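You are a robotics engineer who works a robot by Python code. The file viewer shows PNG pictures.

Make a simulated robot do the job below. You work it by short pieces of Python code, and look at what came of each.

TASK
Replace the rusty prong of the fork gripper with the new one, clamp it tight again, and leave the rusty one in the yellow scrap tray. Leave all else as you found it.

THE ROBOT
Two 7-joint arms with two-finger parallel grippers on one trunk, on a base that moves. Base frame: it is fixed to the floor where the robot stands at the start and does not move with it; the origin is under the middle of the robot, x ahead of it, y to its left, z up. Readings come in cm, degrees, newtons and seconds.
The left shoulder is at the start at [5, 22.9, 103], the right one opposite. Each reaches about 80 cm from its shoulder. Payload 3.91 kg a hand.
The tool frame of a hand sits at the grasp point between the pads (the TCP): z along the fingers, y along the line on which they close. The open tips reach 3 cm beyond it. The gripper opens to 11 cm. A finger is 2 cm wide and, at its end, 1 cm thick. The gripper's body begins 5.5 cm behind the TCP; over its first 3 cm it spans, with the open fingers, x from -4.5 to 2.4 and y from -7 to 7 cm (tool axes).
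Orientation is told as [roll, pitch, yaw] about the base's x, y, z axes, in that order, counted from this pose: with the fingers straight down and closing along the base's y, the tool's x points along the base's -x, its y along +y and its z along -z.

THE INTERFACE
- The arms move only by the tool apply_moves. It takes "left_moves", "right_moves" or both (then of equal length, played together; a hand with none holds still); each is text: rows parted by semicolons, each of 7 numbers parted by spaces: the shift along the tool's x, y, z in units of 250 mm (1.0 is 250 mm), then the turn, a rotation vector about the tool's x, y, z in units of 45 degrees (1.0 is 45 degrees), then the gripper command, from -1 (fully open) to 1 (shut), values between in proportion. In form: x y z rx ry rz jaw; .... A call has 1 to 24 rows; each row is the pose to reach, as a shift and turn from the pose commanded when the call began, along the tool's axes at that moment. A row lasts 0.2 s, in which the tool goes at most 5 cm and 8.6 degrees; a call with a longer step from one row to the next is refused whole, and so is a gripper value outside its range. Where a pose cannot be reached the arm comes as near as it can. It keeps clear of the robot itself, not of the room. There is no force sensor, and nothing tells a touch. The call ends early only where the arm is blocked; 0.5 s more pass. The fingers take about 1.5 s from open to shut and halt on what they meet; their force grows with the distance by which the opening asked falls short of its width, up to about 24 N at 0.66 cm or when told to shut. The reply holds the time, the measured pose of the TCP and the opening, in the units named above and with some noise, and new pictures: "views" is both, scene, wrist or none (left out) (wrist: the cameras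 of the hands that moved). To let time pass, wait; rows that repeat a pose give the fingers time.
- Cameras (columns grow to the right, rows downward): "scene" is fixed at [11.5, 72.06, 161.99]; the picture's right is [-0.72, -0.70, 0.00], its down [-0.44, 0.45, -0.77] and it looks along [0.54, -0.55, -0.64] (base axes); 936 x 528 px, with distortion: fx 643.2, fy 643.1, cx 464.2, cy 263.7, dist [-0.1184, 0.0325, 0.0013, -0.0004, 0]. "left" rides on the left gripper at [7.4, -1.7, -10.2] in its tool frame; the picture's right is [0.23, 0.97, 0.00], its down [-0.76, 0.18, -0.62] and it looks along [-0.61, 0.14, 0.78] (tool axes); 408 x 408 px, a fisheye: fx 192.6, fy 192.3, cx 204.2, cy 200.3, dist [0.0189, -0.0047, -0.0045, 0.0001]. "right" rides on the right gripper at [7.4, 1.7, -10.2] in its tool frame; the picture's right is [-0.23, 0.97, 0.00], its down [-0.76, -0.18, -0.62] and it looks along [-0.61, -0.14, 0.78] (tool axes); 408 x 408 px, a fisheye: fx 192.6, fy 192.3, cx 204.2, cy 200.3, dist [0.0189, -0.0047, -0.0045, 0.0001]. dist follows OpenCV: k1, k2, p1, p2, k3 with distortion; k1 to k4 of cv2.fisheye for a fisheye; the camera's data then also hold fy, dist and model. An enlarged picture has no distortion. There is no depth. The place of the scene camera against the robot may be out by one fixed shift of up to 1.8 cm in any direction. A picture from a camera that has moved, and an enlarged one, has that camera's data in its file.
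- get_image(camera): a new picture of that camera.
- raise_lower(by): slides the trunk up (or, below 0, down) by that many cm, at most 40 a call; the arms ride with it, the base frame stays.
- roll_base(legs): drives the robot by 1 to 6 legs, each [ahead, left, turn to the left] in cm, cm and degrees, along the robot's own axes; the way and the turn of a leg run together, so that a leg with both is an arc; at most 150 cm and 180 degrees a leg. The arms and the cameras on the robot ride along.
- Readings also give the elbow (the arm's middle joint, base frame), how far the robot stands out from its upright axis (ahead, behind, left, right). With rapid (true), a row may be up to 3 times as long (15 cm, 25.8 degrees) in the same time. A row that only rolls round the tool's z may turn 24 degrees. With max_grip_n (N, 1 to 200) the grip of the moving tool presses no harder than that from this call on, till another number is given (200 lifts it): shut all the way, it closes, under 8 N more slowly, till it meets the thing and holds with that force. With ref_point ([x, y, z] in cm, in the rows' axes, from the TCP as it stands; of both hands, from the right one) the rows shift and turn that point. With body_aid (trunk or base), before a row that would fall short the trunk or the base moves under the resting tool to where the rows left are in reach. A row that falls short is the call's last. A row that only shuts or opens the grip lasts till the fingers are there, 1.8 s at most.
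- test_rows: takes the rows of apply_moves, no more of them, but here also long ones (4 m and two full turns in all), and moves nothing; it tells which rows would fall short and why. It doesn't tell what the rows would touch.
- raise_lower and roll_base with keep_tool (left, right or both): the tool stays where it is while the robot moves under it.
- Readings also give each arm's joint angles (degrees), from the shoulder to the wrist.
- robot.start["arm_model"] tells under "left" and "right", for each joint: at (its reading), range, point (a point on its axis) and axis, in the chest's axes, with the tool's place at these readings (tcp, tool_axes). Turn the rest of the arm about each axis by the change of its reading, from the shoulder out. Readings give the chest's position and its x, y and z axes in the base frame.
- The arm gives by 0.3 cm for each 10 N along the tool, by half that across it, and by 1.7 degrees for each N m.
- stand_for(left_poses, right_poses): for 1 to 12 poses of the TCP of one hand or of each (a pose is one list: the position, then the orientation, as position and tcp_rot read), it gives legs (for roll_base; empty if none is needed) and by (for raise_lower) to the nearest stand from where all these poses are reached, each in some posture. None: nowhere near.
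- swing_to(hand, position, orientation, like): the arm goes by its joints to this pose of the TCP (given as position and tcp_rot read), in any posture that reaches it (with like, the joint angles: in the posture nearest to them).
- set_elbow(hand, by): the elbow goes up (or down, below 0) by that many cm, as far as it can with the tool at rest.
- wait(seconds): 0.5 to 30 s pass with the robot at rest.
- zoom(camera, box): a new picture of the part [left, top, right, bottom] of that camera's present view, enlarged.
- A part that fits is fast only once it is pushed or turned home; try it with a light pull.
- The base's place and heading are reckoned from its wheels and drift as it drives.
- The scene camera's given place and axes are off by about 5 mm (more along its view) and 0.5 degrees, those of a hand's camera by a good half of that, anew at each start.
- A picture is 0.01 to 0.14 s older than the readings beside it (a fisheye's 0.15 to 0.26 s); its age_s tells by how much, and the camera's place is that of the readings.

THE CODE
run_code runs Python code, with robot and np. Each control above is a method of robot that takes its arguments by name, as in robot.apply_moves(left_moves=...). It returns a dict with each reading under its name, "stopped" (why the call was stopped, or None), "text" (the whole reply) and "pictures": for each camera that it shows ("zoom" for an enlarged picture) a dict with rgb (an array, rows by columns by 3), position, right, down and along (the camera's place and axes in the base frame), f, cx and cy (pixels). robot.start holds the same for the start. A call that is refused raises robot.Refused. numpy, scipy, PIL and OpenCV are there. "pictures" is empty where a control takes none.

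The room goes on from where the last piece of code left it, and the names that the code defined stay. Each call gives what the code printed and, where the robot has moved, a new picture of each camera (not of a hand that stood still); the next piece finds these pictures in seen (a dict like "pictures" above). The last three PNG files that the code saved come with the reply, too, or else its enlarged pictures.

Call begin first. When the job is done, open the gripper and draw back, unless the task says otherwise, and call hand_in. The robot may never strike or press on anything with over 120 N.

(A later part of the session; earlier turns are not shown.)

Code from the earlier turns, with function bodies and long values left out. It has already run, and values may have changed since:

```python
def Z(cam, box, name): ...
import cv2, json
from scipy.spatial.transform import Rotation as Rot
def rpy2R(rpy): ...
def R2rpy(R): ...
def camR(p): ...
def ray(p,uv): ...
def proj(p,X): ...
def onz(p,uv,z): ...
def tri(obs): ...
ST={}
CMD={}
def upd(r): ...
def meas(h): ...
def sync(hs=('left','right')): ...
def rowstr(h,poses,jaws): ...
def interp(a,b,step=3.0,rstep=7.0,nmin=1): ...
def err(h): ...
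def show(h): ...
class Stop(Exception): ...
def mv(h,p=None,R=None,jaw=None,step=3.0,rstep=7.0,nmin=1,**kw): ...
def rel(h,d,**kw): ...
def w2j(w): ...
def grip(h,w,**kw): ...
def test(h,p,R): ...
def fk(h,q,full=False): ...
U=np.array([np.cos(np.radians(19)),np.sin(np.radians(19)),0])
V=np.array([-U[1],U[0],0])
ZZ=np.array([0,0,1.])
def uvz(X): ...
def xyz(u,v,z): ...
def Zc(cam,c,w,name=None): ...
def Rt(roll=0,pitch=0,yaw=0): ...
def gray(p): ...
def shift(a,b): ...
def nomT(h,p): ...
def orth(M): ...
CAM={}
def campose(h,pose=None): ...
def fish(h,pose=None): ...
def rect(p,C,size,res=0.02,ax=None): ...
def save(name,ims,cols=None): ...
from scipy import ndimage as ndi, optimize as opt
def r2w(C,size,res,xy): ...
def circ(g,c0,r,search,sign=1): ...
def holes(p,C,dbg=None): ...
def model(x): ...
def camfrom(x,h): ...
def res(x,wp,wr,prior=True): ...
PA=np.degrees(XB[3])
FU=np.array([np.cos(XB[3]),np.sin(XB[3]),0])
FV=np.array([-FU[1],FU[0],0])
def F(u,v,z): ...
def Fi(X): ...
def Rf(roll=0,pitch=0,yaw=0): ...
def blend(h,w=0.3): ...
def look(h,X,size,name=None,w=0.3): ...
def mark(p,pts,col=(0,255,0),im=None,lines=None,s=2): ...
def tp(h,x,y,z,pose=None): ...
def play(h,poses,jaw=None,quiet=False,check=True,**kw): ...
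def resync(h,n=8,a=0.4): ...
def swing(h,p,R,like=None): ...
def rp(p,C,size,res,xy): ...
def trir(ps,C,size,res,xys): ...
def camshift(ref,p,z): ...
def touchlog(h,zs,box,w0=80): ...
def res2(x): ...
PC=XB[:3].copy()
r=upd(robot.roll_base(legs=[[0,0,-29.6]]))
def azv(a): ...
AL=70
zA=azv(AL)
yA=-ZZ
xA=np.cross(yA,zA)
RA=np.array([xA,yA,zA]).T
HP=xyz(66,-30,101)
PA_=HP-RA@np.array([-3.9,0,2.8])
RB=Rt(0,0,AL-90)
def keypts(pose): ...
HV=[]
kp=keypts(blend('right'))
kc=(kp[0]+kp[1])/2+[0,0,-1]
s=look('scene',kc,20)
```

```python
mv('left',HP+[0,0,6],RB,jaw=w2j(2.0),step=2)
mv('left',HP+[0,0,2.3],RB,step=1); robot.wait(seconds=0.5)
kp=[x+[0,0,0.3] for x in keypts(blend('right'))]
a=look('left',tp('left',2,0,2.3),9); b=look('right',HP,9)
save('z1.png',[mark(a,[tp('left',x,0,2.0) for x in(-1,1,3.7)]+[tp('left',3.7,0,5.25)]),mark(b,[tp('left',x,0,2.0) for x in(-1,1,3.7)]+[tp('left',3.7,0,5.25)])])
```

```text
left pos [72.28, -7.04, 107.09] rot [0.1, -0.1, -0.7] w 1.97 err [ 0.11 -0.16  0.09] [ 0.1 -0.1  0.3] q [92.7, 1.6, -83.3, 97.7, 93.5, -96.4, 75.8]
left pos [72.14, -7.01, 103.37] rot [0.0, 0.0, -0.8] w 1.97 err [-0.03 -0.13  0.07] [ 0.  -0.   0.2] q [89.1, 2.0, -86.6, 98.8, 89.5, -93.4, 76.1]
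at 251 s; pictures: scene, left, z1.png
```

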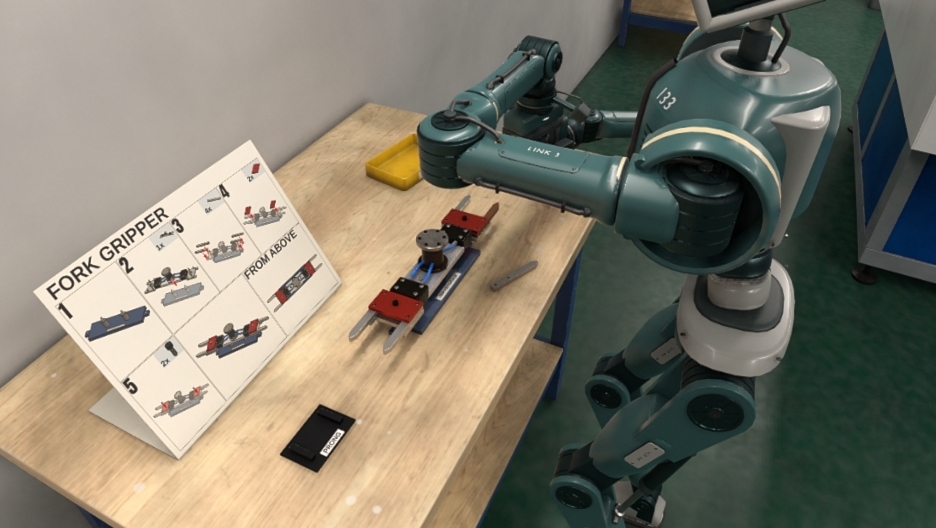

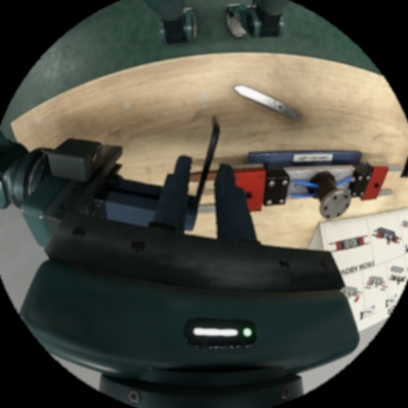

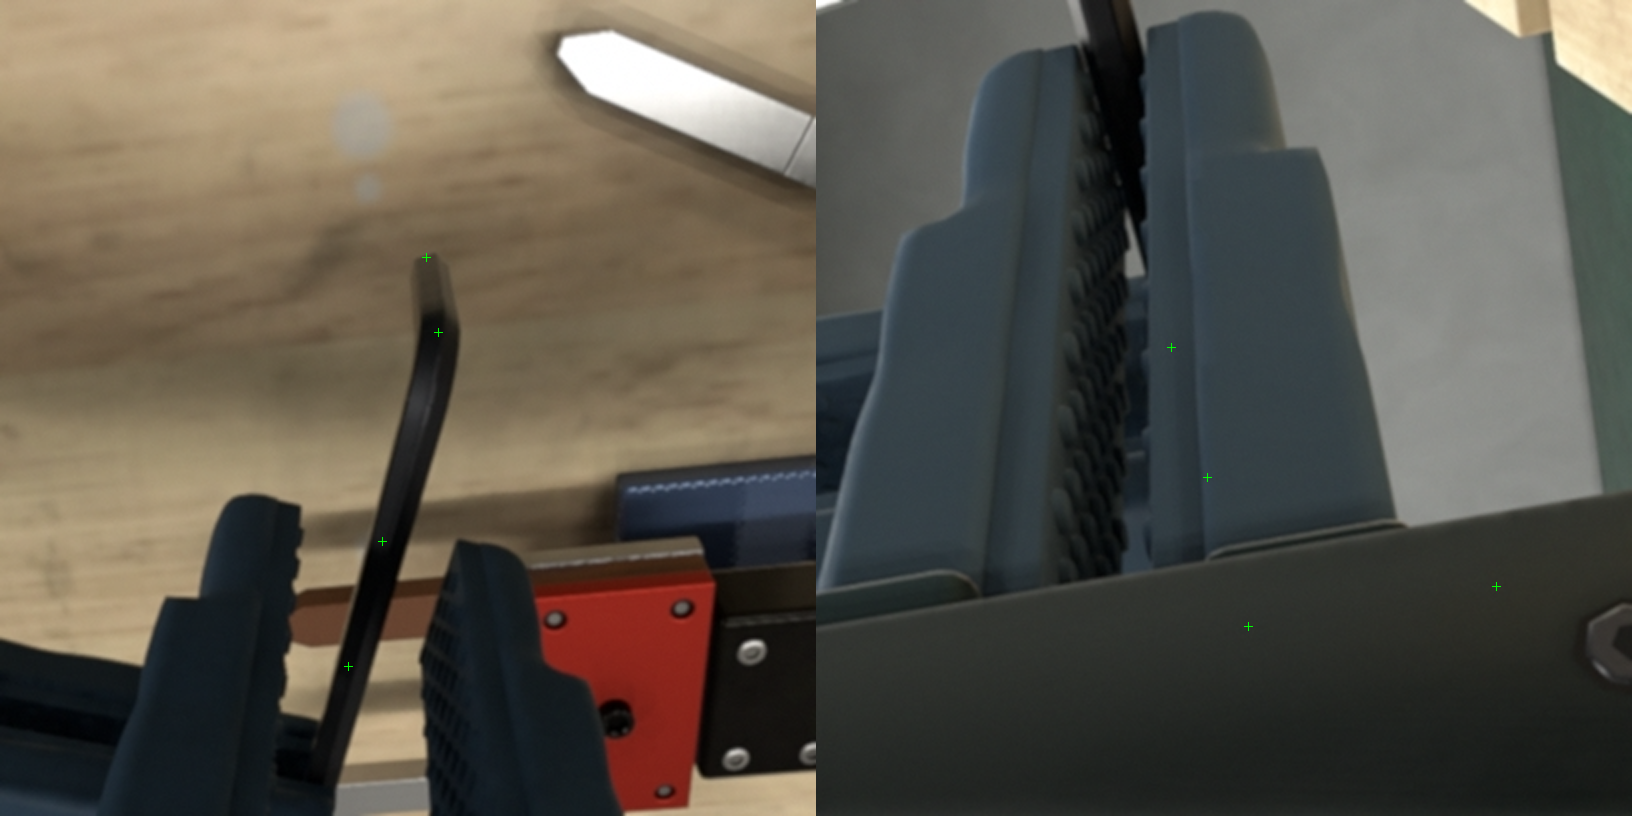

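```python
HAND_A=(CMD['right'][0].copy(),CMD['right'][1].copy()); HAND_B=(CMD['left'][0].copy(),CMD['left'][1].copy())
for w in (0.95,0.6,0.25):
    grip('left',w); upd(robot.wait(seconds=0.5))
print(ST['left_gripper_width'],ST['right_gripper_width'])
assert 0.35<ST['left_gripper_width']<0.65
grip('right',2.5); robot.wait(seconds=0.5)
grip('left',0); upd(robot.wait(seconds=0.5))
rel('right',-zA*7,step=1.5); robot.wait(seconds=0.5)
a=look('left',tp('left',2,0,2.3),9)
kpl=lambda: [tp('left',-5.5,0,2.0),tp('left',3.7,0,2.0),tp('left',3.7,0,5.25)]
save('z1.png',[mark(a,kpl(),lines=[(0,1),(1,2)])])
```

```text
left pos [72.17, -7.04, 103.42] rot [0.0, 0.0, -0.8] w 0.93 err [-0.   -0.16  0.12] [ 0.  -0.   0.2] q [89.1, 1.9, -86.6, 98.7, 89.5, -93.5, 76.0]
left pos [72.17, -7.03, 103.42] rot [0.0, 0.0, -0.8] w 0.53 err [-0.   -0.15  0.12] [ 0.  -0.   0.2] q [89.1, 2.0, -86.6, 98.7, 89.5, -93.5, 76.1]
left pos [72.17, -7.03, 103.42] rot [0.0, 0.0, -0.8] w 0.87 err [-0.   -0.15  0.12] [ 0.  -0.   0.2] q [89.1, 1.9, -86.6, 98.7, 89.5, -93.5, 76.1]
0.48 0.54
right pos [75.99, -9.72, 101.19] rot [-90.4, 0.0, 179.1] w 2.52 err [-0.03  0.03  0.19] [ 0.4 -0.   0.1] q [-4.8, 48.9, -18.1, 122.1, 127.0, -34.3, -171.8]
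left pos [72.17, -7.02, 103.4] rot [0.0, -0.1, -1.2] w 0.41 err [-0.   -0.14  0.1 ] [-0.  -0.1 -0.2] q [89.1, 2.0, -86.6, 98.7, 89.5, -93.5, 75.6]
right pos [75.79, -16.9, 101.17] rot [-90.3, 0.0, 179.1] w 2.52 err [-0.11 -0.16  0.17] [ 0.3 -0.   0.1] q [-19.7, 38.4, 7.5, 121.9, 122.8, -55.5, -168.2]
at 259 s; pictures: scene, right, left, z1.png
```

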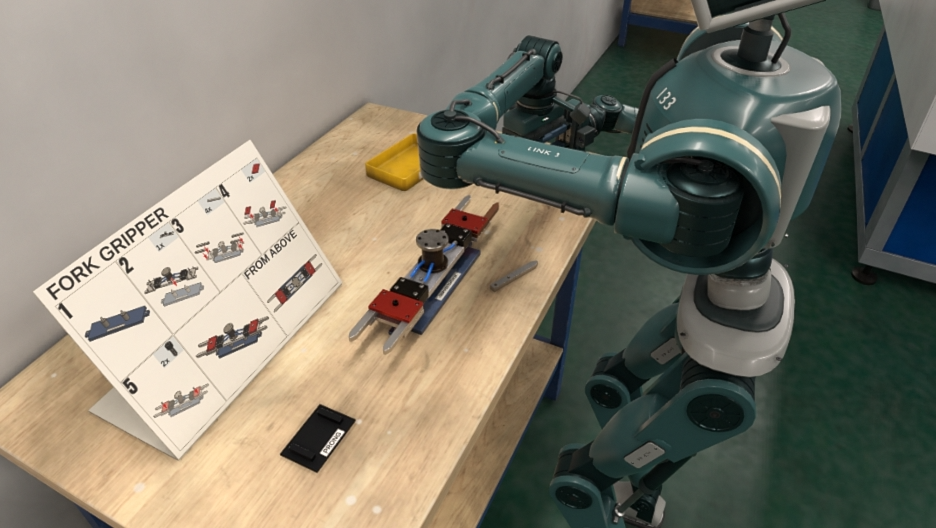

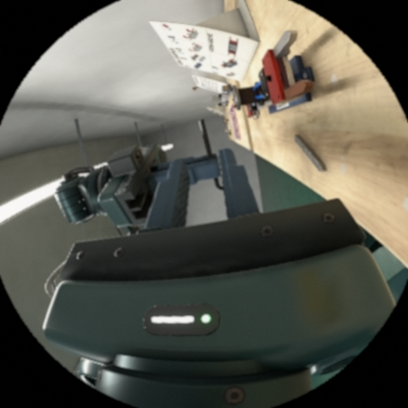

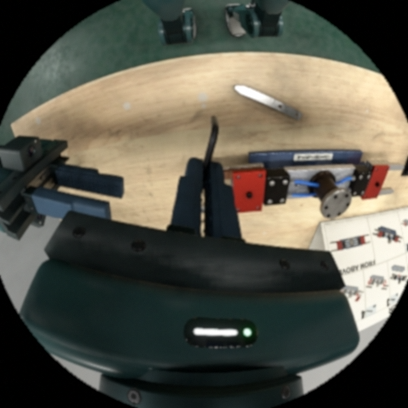

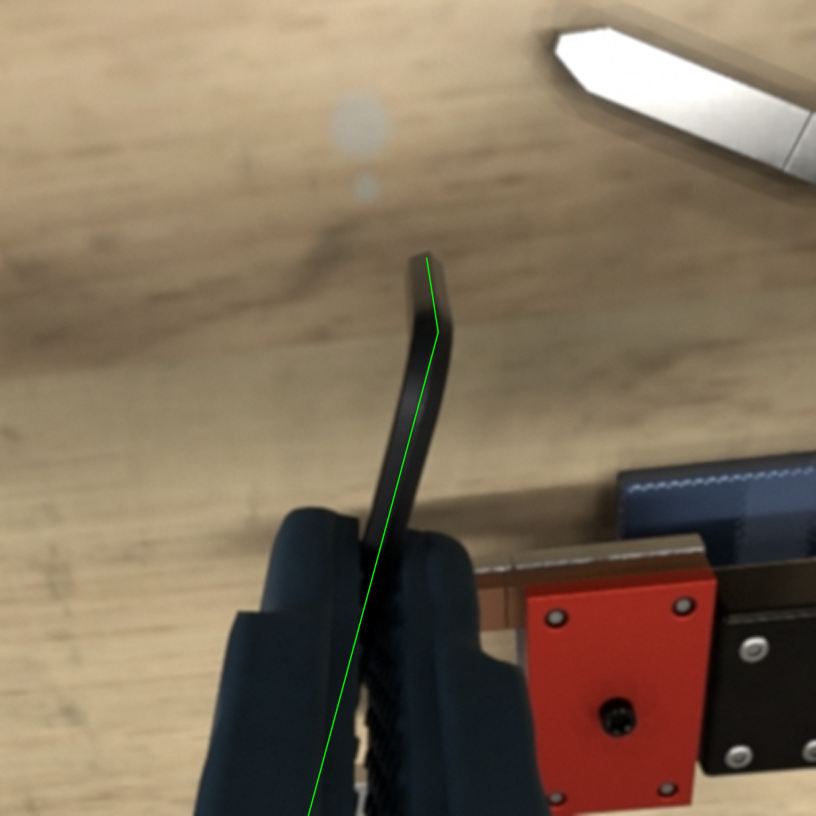

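```python
mv('right',HP-zA*13+[0,0,1],Rt(0,-90,AL),jaw=-1,step=2,rstep=7)
mv('right',HP-zA*10+[0,0,2],Rt(0,-70,AL),step=2); robot.wait(seconds=0.5)
kc=tp('left',0,0,3)
b=look('right',kc,13); KS=[b]
save('z1.png',[mark(b,kpl(),lines=[(0,1),(1,2)])])
```

```text
right pos [72.05, -19.93, 102.05] rot [-175.6, -89.9, -95.3] w 11.01 err [ 0.11 -0.05  0.05] [ 0.1 -0.   0.1] q [-38.2, 52.8, 13.6, 128.1, 142.6, -47.1, -95.1]
right pos [71.99, -16.88, 103.07] rot [-0.9, -69.9, 89.6] w 11.01 err [-0.01 -0.    0.07] [-0.1 -0.3 -0.2] q [-43.3, 78.7, 18.2, 138.7, 129.0, -25.0, -70.5]
at 264 s; pictures: scene, right, z1.png
```

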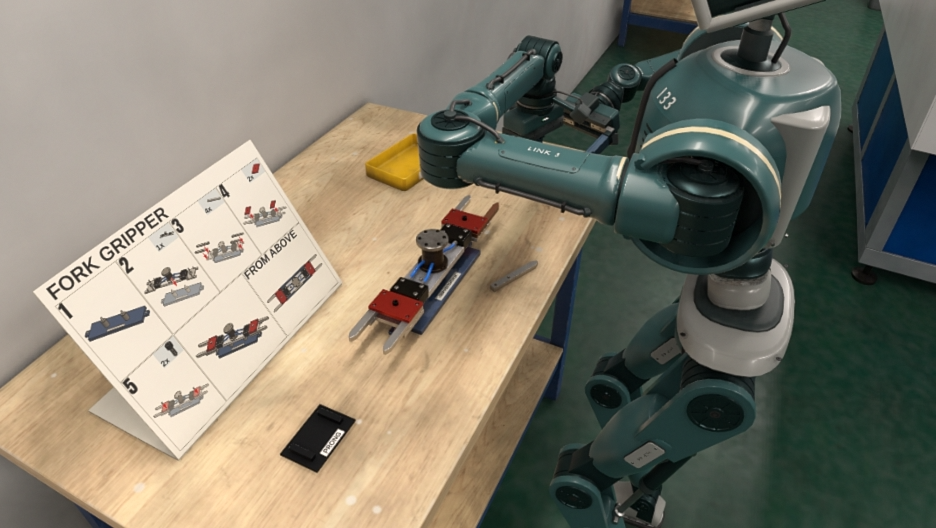

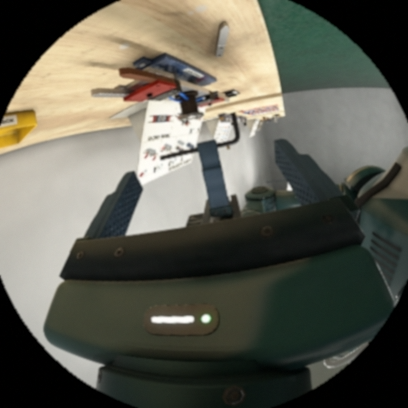

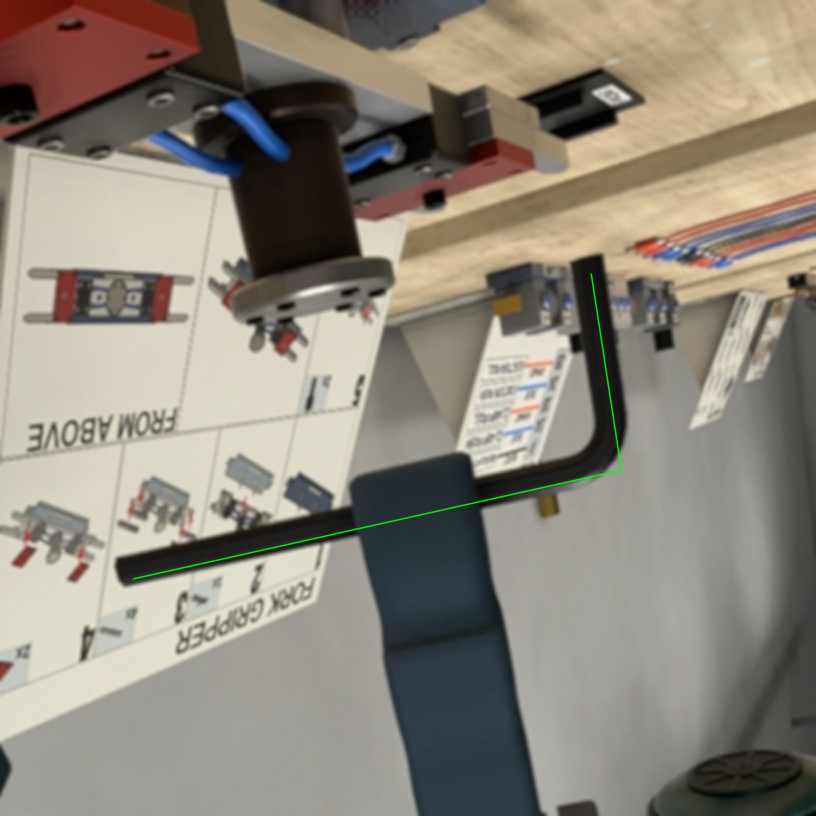

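```python
def grid(im,res,step=1.0,col=(0,255,255)):
    im=im.copy(); n=im.shape[0]; c=(n-1)/2; k=int(c*res/step)
    for i in range(-k,k+1):
        for j in range(-k,k+1):
            cv2.drawMarker(im,(int(round(c+i*step/res)),int(round(c+j*step/res))),(255,0,255) if i==j==0 else col,cv2.MARKER_CROSS,5,1)
    return im
Rl=blend('left')[1]
im=rect(b,tp('left',0,0,3),12,0.0125,ax=(Rl[:,0],Rl[:,2])); save('z1.png',[grid(im,0.0125)])
mv('left',xyz(66,-10,108),Rt(0,0,-10),step=2)
mv('left',xyz(68,6,110),Rt(0,0,0),step=2)
mv('right',xyz(70,-42,105),Rt(0,-20,70),step=2)
print(ST['right_elbow'])
```

```text
left pos [65.71, 12.0, 108.02] rot [-0.2, -0.4, 8.8] w 0.41 err [ 0.05 -0.03  0.02] [-0.1 -0.4 -0.2] q [91.6, 40.0, -79.1, 123.6, 97.4, -98.9, 73.3]
left pos [62.32, 27.8, 109.97] rot [-0.3, -0.1, 19.0] w 0.41 err [-0.02 -0.01 -0.03] [-0.3 -0.2 -0. ] q [91.7, 67.1, -75.4, 120.7, 99.1, -103.3, 54.0]
right pos [79.8, -17.0, 105.19] rot [-0.1, -20.1, 89.1] w 11.01 err [-0.06 -0.08  0.19] [ 0.1 -0.1  0.1] q [-40.8, 124.4, 36.5, 125.9, 112.6, -48.7, -18.0]
[70.22, -49.86, 133.59]
at 271 s; pictures: scene, right, left, z1.png
```

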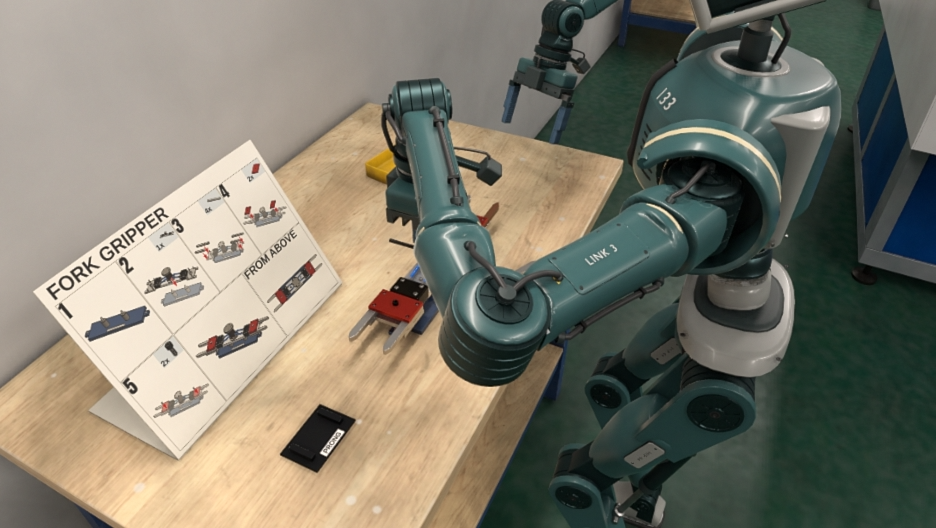

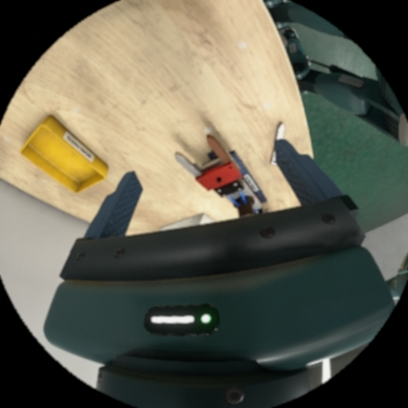

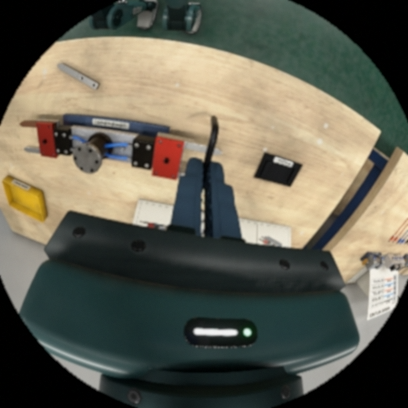

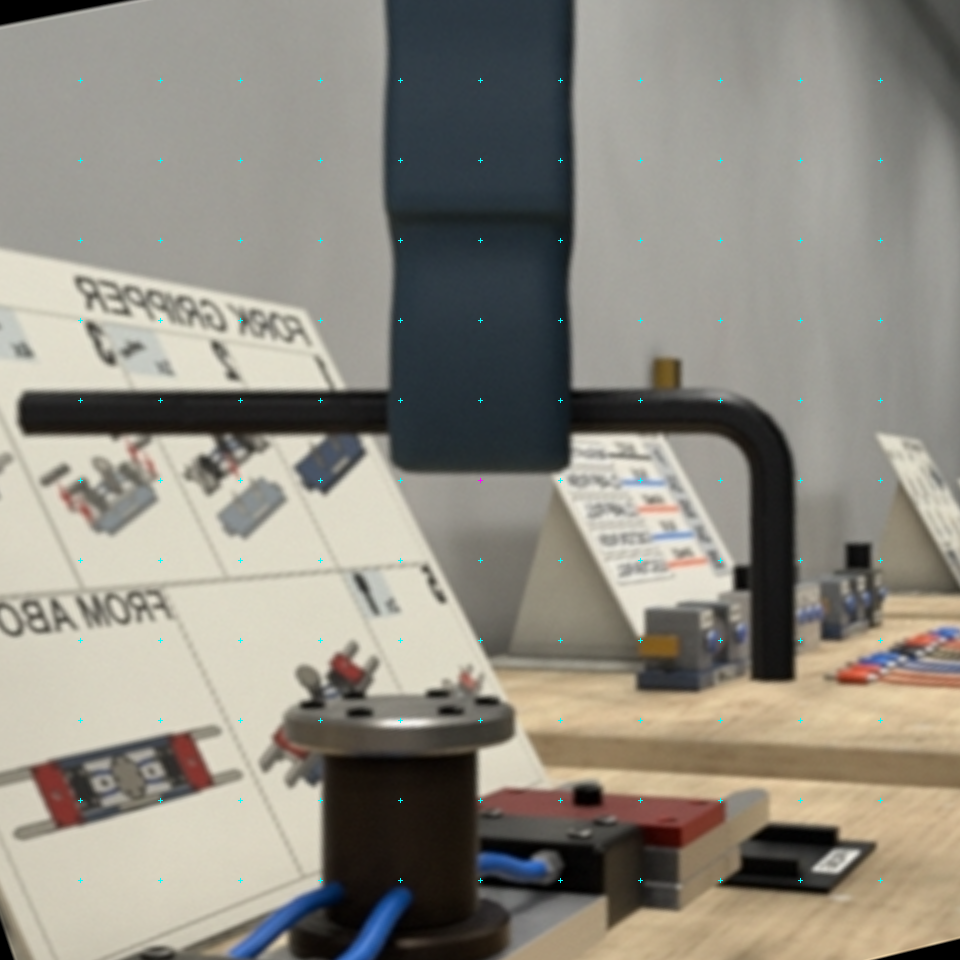

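```python
KT=np.array([3.66,0,5.55])
swing('right',xyz(72,-40,107),Rt(0,0,45),[75,55,-68,115,88,-98,10])
resync('right',6)
FV2=[]
for (du,dv,z,ro,pi,ya) in [(0,-1,10,0,0,60),(0,-1,8,0,0,0),(0,-1,9,0,0,-55),(6,-1,12,0,15,0),(6.8,-1.7,7,0,0,0)]:
    mv('right',F(du,dv,z),Rf(ro,pi,ya),jaw=w2j(6)); robot.wait(seconds=0.5)
    p=look('right',PC,12); p['holes']=holes(p,PC); p['close']=look('right',PC+[0,0,0.6],4.5); FV2.append(p)
def fitfork(views,x0=None):
    def rr(x):
        P=model(np.r_[x[:2],x[2],x[3],3.1,1.6]);out=[]
        for p in views:
            e=np.array([proj(p,X) for X in P])-p['holes']; e*=np.linalg.norm(P[0]-p['position'])/p['f']; m=e.mean(0); out+=list(m)+list(((e-m)*3).ravel())
        return np.r_[out,(x[2]-PC[2])*0.3]
    o=opt.least_squares(rr,np.r_[PC,np.radians(PA)],loss='soft_l1',f_scale=0.1)
    print('fork',uvz(o.x[:3]),np.degrees(o.x[3]).round(2),'shift',Fi(o.x[:3]),'res',rr(o.x)[:-1].reshape(-1,10)[:,:2].round(2).tolist()); return o.x
xf=fitfork(FV2)
save('z1.png',[p['close'] for p in FV2])
```

```text
right pos [81.1, -14.4, 106.96] rot [-0.1, 0.2, 63.9] w 11.01 err [-0.   -0.02 -0.04] [-0.2 -0.  -0.1] q [88.4, 47.5, -77.7, 114.7, 93.7, -100.6, 23.3]
None
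resync right [ 0.   -0.02 -0.04 -0.22  0.09 -0.1 ]
right pos [80.49, 0.82, 100.74] rot [-0.2, 0.1, 79.1] w 5.97 err [0.09 0.09 0.08] [-0.1 -0.2  0.4] q [83.4, 19.8, -83.6, 93.8, 83.8, -94.5, 14.1]
right pos [80.49, 0.7, 98.82] rot [-0.1, -0.3, 18.8] w 5.97 err [ 0.09 -0.03  0.16] [ 0.  -0.3  0.1] q [80.0, 19.9, -83.3, 94.0, 80.5, -93.8, 74.2]
right pos [80.51, 0.61, 99.8] rot [0.3, 0.1, -36.1] w 5.97 err [ 0.11 -0.12  0.14] [ 0.3 -0.1  0.2] q [78.9, 19.7, -79.8, 94.2, 79.8, -96.8, 128.9]
right pos [86.07, 2.7, 102.73] rot [0.3, 15.1, 18.8] w 5.97 err [-0.01  0.04  0.07] [ 0.2  0.2 -0. ] q [83.4, 9.1, -77.3, 61.7, 91.2, -105.8, 54.8]
right pos [87.18, 2.22, 97.73] rot [0.0, 0.0, 18.6] w 5.97 err [ 0.12 -0.03  0.07] [-0.   0.  -0.1] q [80.3, 15.5, -82.6, 75.7, 79.9, -92.2, 60.6]
fork [ 76.233 -24.65   90.601] 18.63 shift [-0.026 -0.167 -0.059] res [[-0.08, 0.08], [-0.01, -0.04], [-0.0, -0.04], [-0.01, -0.21], [-0.03, 0.03]]
at 290 s; pictures: scene, right
```

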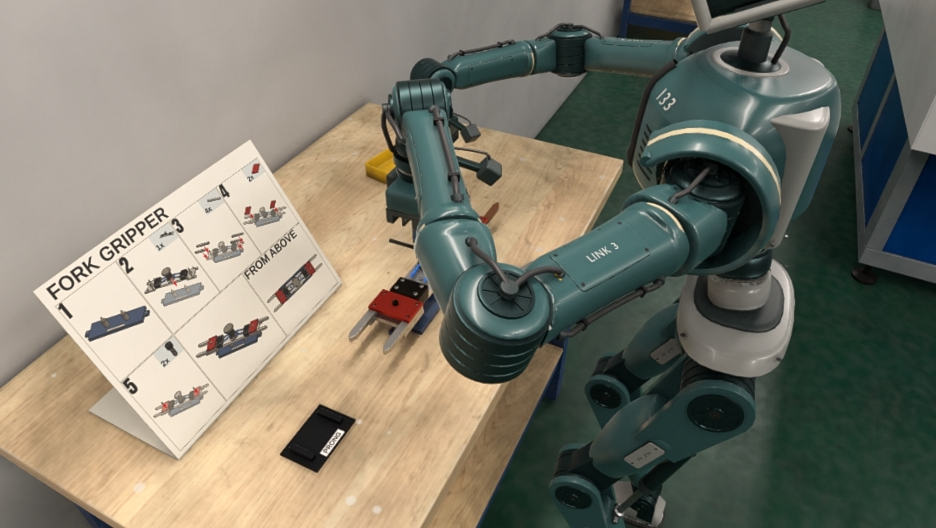

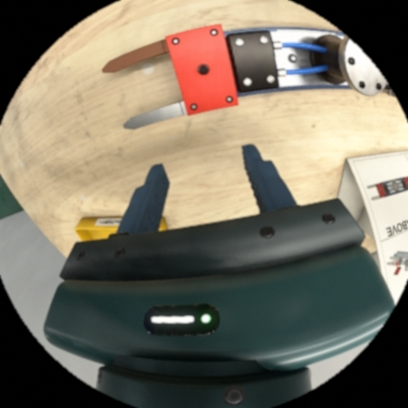

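```python
def setfork(x):
    global PC,PA,FU,FV
    PC=np.array(x[:3]);PA=np.degrees(x[3]);FU=np.array([np.cos(x[3]),np.sin(x[3]),0]);FV=np.array([-FU[1],FU[0],0])
setfork(xf)
def pnp(p):
    """correct the camera pose of picture p (and p['close']) from the four pin tops; returns the shift"""
    P=model(np.r_[PC,np.radians(PA),3.1,1.6]); Rc=camR(p); t0=np.array(p['position'])
    def mk(x):
        Rr=Rot.from_rotvec(x[3:]).as_matrix(); M=Rr@Rc; return dict(position=PC+Rr@(t0-PC)+x[:3],right=M[:,0],down=M[:,1],along=M[:,2])
    def rr(x):
        q=dict(p);q.update(mk(x)); e=(np.array([proj(q,X) for X in P])-p['holes'])*np.linalg.norm(PC-t0)/p['f']
        return np.r_[e.ravel()/0.01,x[:3]/0.12,x[3:]/np.radians(0.25)]
    o=opt.least_squares(rr,np.zeros(6)); p.update(mk(o.x))
    if 'close' in p: p['close'].update(mk(o.x))
    return o.x
def gam(im,g=0.5): return (255*(im/255.)**g).astype(np.uint8)
for p in FV2: print(pnp(p))
FAX=(-FV,-FU)
save('z1.png',[grid(gam(rect(p['close'],F(0,0,0.7),2.0,0.005,FAX)),0.005,0.5) for p in FV2],3)
```

```text
[ 0.098  0.025  0.058  0.001 -0.002  0.003]
[-0.043 -0.02   0.014  0.    -0.001  0.001]
[-0.017  0.018 -0.022  0.001 -0.003 -0.001]
[-0.154 -0.025  0.02   0.    -0.001 -0.002]
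[ 0.016 -0.024 -0.031  0.     0.    -0.001]
at 290 s; pictures: z1.png
```

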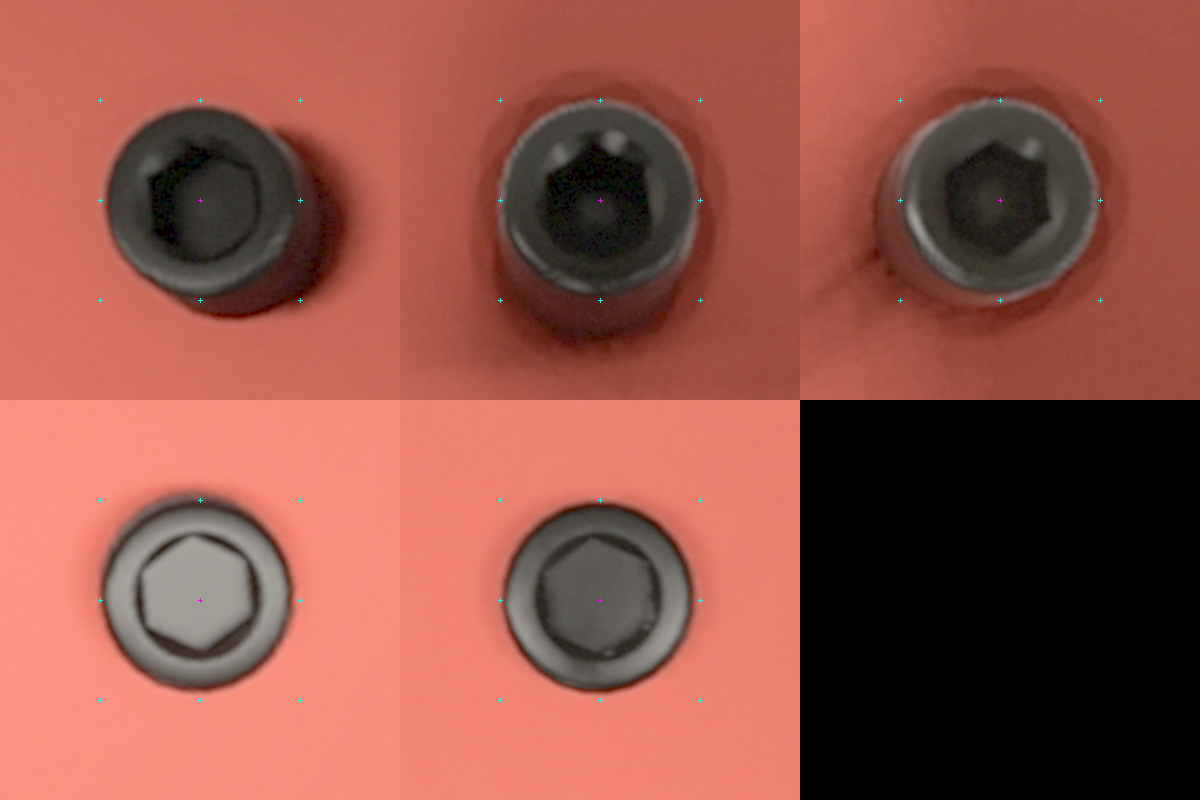

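```python
HEX0=5.0; ZS=0.72
mv('right',F(0,-16,12),Rf(0,0,60),jaw=-1)
mv('right',F(-1,-13.5,6),Rf(0,-52,85))
def keypose(yaw,z,du=0,dv=0):
    R=Rf(0,0,yaw); return F(du,dv,z)-R@KT,R
YAW=HEX0-60
mv('left',F(0,8,18),Rf(0,0,-30))
mv('left',*keypose(YAW,5)); resync('left',6,0.3)
mv('left',*keypose(YAW,ZS+0.5),step=1.5); robot.wait(seconds=0.5)
def tipviews(name='z1.png'):
    a=look('left',F(0,0,0.7),4.5); b=look('right',F(0,0,1),7); s=look('scene',F(0,0,1),20)
    kt=tp('left',*KT)
    sc=[F(0,0,ZS)]
    ia=mark(a,sc,(255,255,0),mark(dict(a,rgb=gam(a['rgb'],0.6)),[kt])); ib=mark(b,sc,(255,255,0),mark(dict(b,rgb=gam(b['rgb'],0.6)),[kt]))
    save(name,[ia,ib[::-1,::-1]]); return a,b,s
a,b,s=tipviews(); save('z2.png',[s])
```

```text
right pos [85.09, -13.66, 102.83] rot [-0.2, -0.4, 78.8] w 11.0 err [-0.13 -0.01  0.23] [ 0.4 -0.3  0.2] q [83.0, 45.7, -79.4, 106.6, 86.7, -96.3, 1.3]
right pos [83.44, -11.6, 96.68] rot [-0.8, -52.1, 104.1] w 11.0 err [-0.03  0.    0.08] [ 0.2 -0.5 -0.2] q [53.4, 62.2, -67.2, 106.3, 114.6, -50.0, -60.2]
left pos [77.46, 9.09, 108.93] rot [0.1, -0.3, -11.5] w 0.41 err [-0.09 -0.    0.33] [ 0.  -0.3 -0.1] q [92.7, 22.5, -80.5, 94.7, 93.2, -100.1, 41.4]
left pos [82.98, -0.69, 101.21] rot [0.1, -0.4, -36.2] w 0.41 err [-0.07 -0.03  0.06] [-0.2 -0.4  0.2] q [86.9, 2.5, -86.4, 75.4, 85.9, -92.2, 16.7]
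resync left [-0.   -0.12  0.13 -0.05 -0.35  0.17]
left pos [83.11, -0.58, 97.35] rot [-0.3, 0.3, -36.2] w 0.41 err [ 0.06  0.08 -0.02] [-0.1  0.4  0.2] q [83.0, 2.3, -88.9, 73.8, 83.3, -89.1, 15.4]
at 304 s; pictures: scene, right, left, z1.png, z2.png
```

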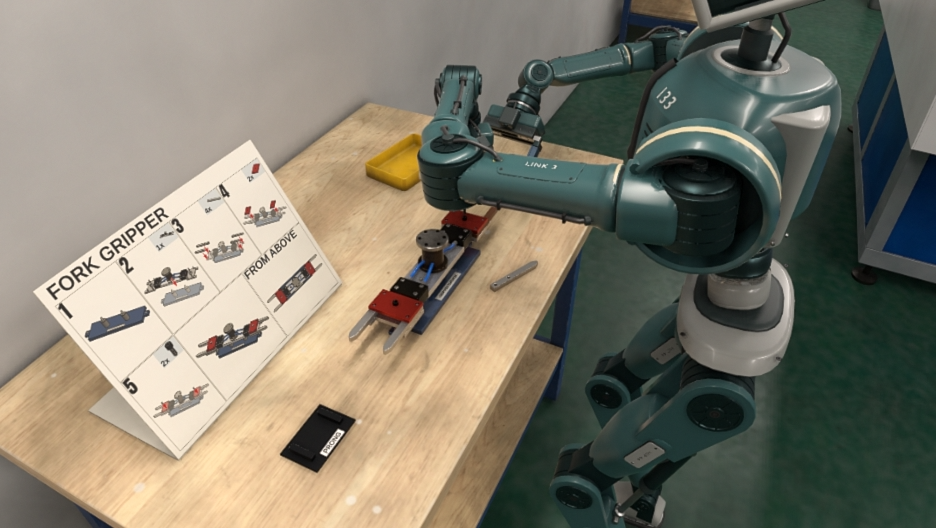

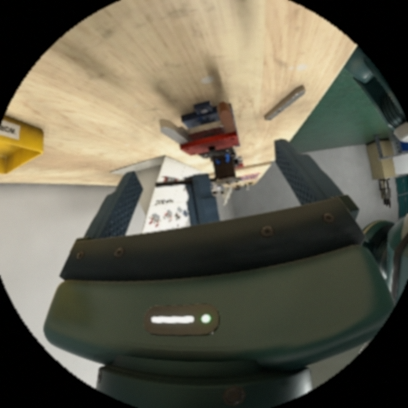

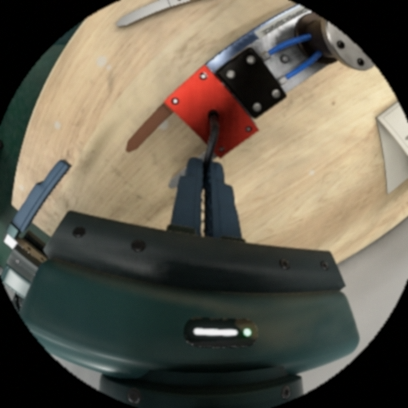

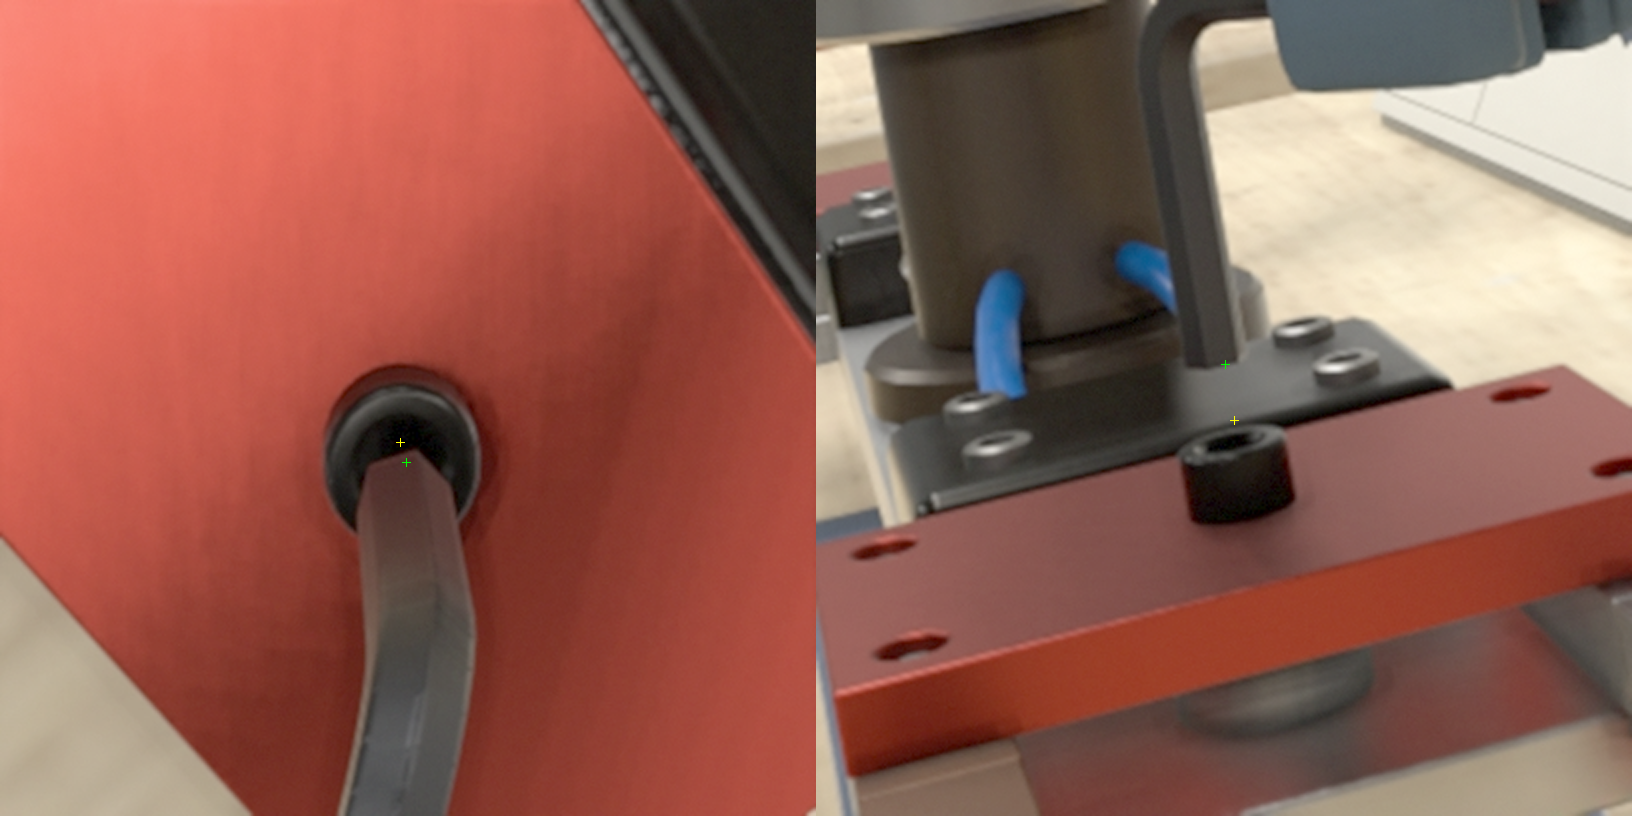

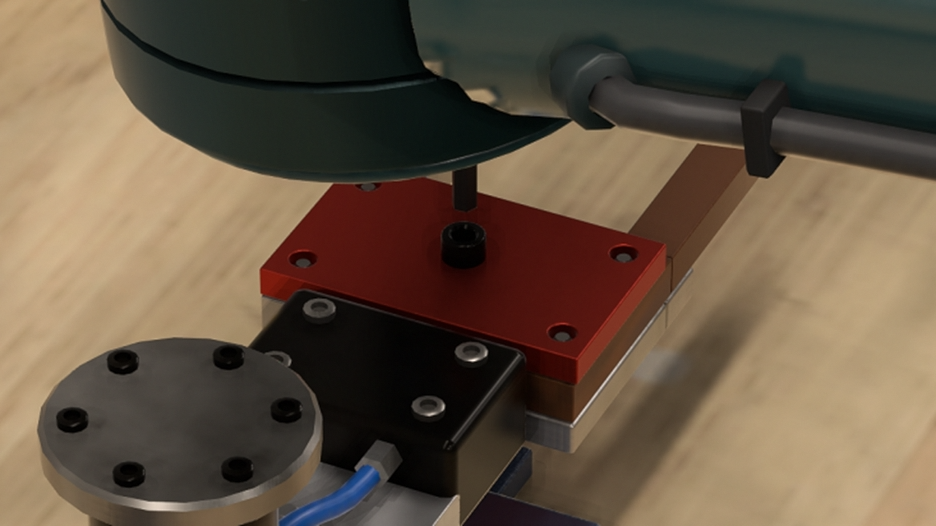

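```python
OFF=np.array([0.03,0.04])
mv('left',*keypose(YAW,ZS-0.1,*OFF),step=0.2); robot.wait(seconds=0.5)
def tipviews(name='z1.png'):
    a=look('left',F(0,0,0.7),4.5); b=look('right',F(0,0,1),7); s=look('scene',F(0,0,1),20)
    def crop(p,X,n,s):
        c=proj(p,X).astype(int); im=cv2.getRectSubPix(p['rgb'],(2*n,2*n),(float(c[0]),float(c[1]))); return gam(cv2.resize(im,None,fx=s,fy=s,interpolation=cv2.INTER_CUBIC),0.55)
    save(name,[crop(a,F(0,0,0.7),100,2.5),crop(b,F(0,0,0.8),62,4)[::-1,::-1],crop(s,F(0,0,1.8),50,5)]); return a,b,s
a,b,s=tipviews()
```

```text
left pos [82.99, -0.43, 96.62] rot [-0.3, 0.3, -36.3] w 0.41 err [-0.08  0.18 -0.15] [-0.1  0.4  0.1] q [82.4, 2.2, -89.2, 73.6, 82.9, -88.6, 15.3]
at 305 s; pictures: scene, left, z1.png
```

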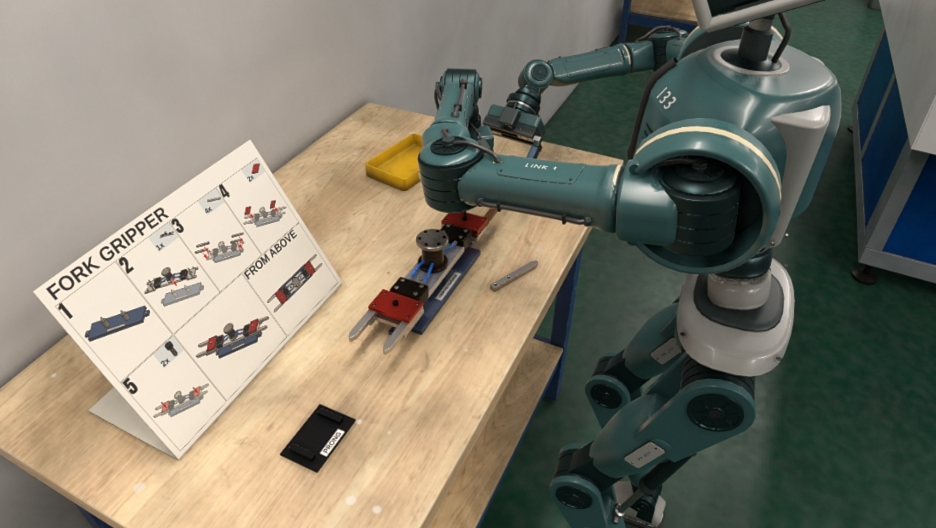

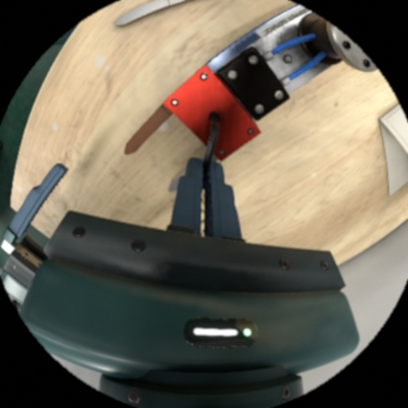

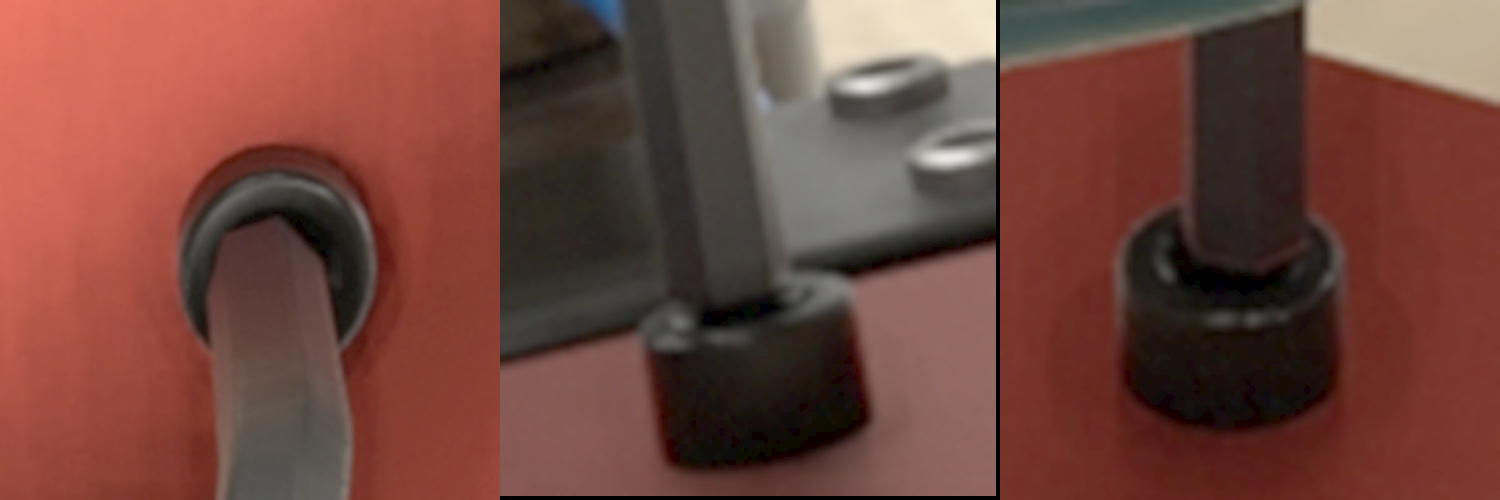

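```python
OFF+=[0.075,0.02]
mv('left',*keypose(YAW,ZS-0.1,*OFF)); robot.wait(seconds=0.5)
a,b,s=tipviews()
```

```text
left pos [83.17, -0.55, 96.74] rot [-0.3, 0.3, -36.2] w 0.41 err [ 0.04  0.02 -0.03] [-0.1  0.4  0.2] q [82.4, 2.1, -89.1, 73.1, 82.9, -88.6, 15.0]
at 306 s; pictures: scene, z1.png
```

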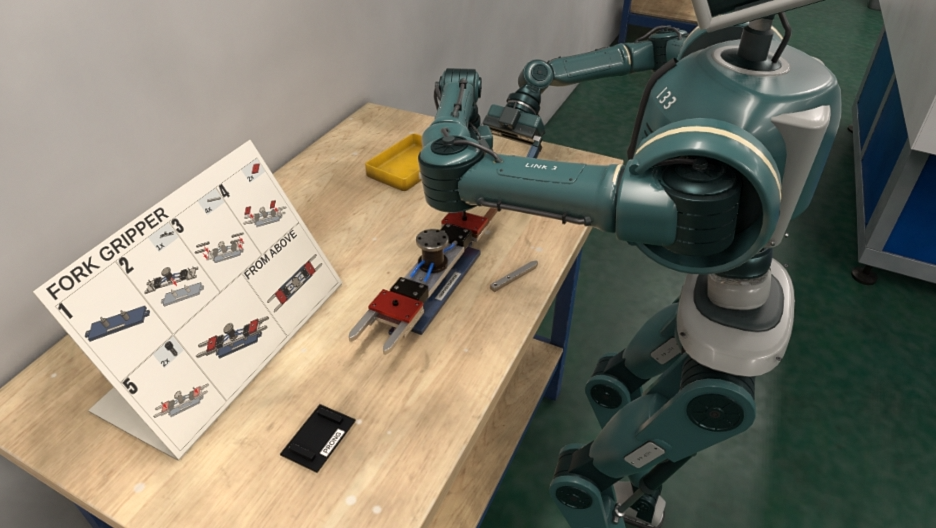

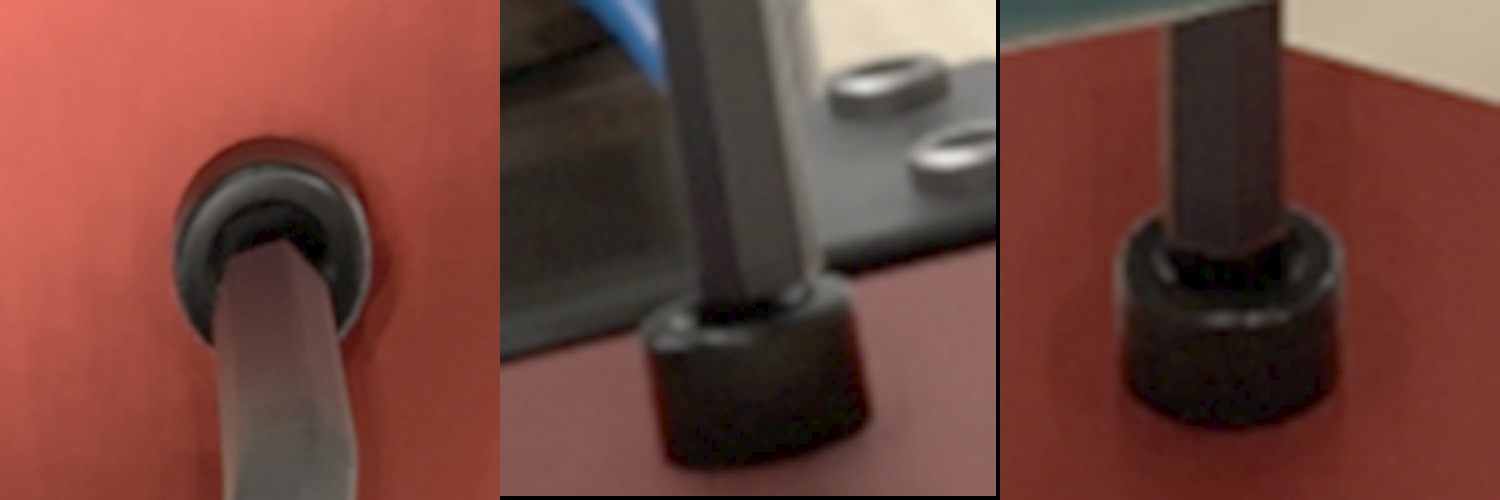

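```python
PINS=lambda z=0: np.array([F(a*3.1,b*1.6,z) for a,b in((-1,-1),(-1,1),(1,-1),(1,1))])
def pinfind(p,P,r=0.135,search=0.35,sign=-1,chan=None):
    out=[];sc=[]
    for X in P:
        im=rect(p,X,1.5,0.015); f=im.astype(float); g=np.log(f[...,1]+f[...,2]+20) if chan is None else chan(f)
        x,s=circ(g,(49.5,49.5),r/0.015,int(search/0.015),sign)
        out.append(proj(p,r2w(X,1.5,0.015,x))); sc.append((s,x[2]*0.015))
    return np.array(out),np.array(sc)
def pnp2(p,P,uv,sr=0.25):
    Rc=camR(p); t0=np.array(p['position']); C=P.mean(0)
    def mk(x):
        Rr=Rot.from_rotvec(x[3:]).as_matrix(); M=Rr@Rc; return dict(position=C+Rr@(t0-C)+x[:3],right=M[:,0],down=M[:,1],along=M[:,2])
    def rr(x):
        q=dict(p);q.update(mk(x)); e=(np.array([proj(q,X) for X in P])-uv)*np.linalg.norm(C-t0)/p['f']
        return np.r_[e.ravel()/0.01,x[:3]/0.2,x[3:]/np.radians(sr)]
    o=opt.least_squares(rr,np.zeros(6)); p.update(mk(o.x)); return np.abs(rr(o.x)[:-6]).max()*0.01
def toolfrom(p):
    t,Rc=CAM[p['h']]; R=camR(p)@Rc.T; return np.array(p['position'])-R@t,R
def locate(h,use=None,size=10.5,verbose=False):
    p=look(h,PC,size,w=0); P=PINS(); uv,sc=pinfind(p,P)
    ok=(sc[:,0]>0.6)&(abs(sc[:,1]-0.135)<0.035) if use is None else np.isin(range(4),use)
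    e=pnp2(p,P[ok],uv[ok])
    if verbose or e>0.03: print(sc.T,ok,e)
    return toolfrom(p),p
def tipnow(verbose=False):
    (pos,R),p=locate('left',verbose=verbose); return Fi(pos+R@KT),R2rpy(R)-[0,0,PA]
print(tipnow(True))
for i in range(3):
    mv('left',*keypose(YAW,ZS+1.0,OFF[0]+0.6,OFF[1]+0.6),quiet=True,check=False)
    mv('left',*keypose(YAW,ZS+0.0,*OFF),quiet=True,check=False); robot.wait(seconds=0.5)
    print(tipnow())
for i in range(3):
    mv('left',*keypose(YAW,ZS+1.5,*OFF),quiet=True,check=False)
    mv('left',*keypose(YAW,ZS+0.0,*OFF),quiet=True,check=False); robot.wait(seconds=0.5)
    print(tipnow())
a,b,s=tipviews()
```

```text
code51:11: RuntimeWarning: Mean of empty slice.
  Rc=camR(p); t0=np.array(p['position']); C=P.mean(0)
numpy/_core/_methods.py:136: RuntimeWarning: invalid value encountered in divide
  ret = um.true_divide(
Traceback (most recent call last):
  File "code51", line 27, in tipnow
    (pos,R),p=locate('left',verbose=verbose); return Fi(pos+R@KT),R2rpy(R)-[0,0,PA]
              ~~~~~~^^^^^^^^^^^^^^^^^^^^^^^^
  File "code51", line 23, in locate
    e=pnp2(p,P[ok],uv[ok])
  File "code51", line 17, in pnp2
    o=opt.least_squares(rr,np.zeros(6)); p.update(mk(o.x)); return np.abs(rr(o.x)[:-6]).max()*0.01
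  File "code51", line 15, in rr
    q=dict(p);q.update(mk(x)); e=(np.array([proj(q,X) for X in P])-uv)*np.linalg.norm(C-t0)/p['f']
                                  ~~~~~~~~~~~~~~~~~~~~~~~~~~~~~~~~^~~
ValueError: operands could not be broadcast together with shapes (0,) (0,2)
at 306 s; pictures: 605_zoom.png
```

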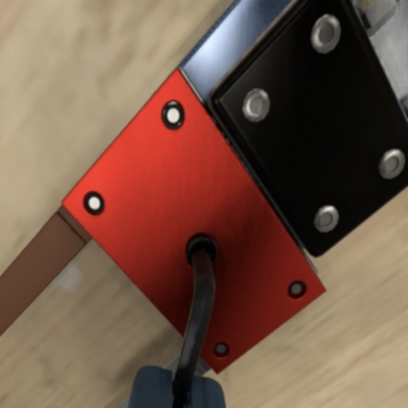

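```python
p=look('left',PC,10.5,w=0); uv,sc=pinfind(p,PINS()); print(uv,sc, [proj(p,X) for X in PINS()])
```

```text
[[ 93.93  202.681]
 [172.835 115.077]
 [220.77  348.486]
 [295.938 288.642]] [[1.3   0.183]
 [1.261 0.172]
 [0.961 0.178]
 [1.072 0.178]] [array([ 90.654, 200.434]), array([168.698, 111.958]), array([218.488, 345.427]), array([293.159, 285.136])]
at 306 s; pictures: 606_zoom.png
```

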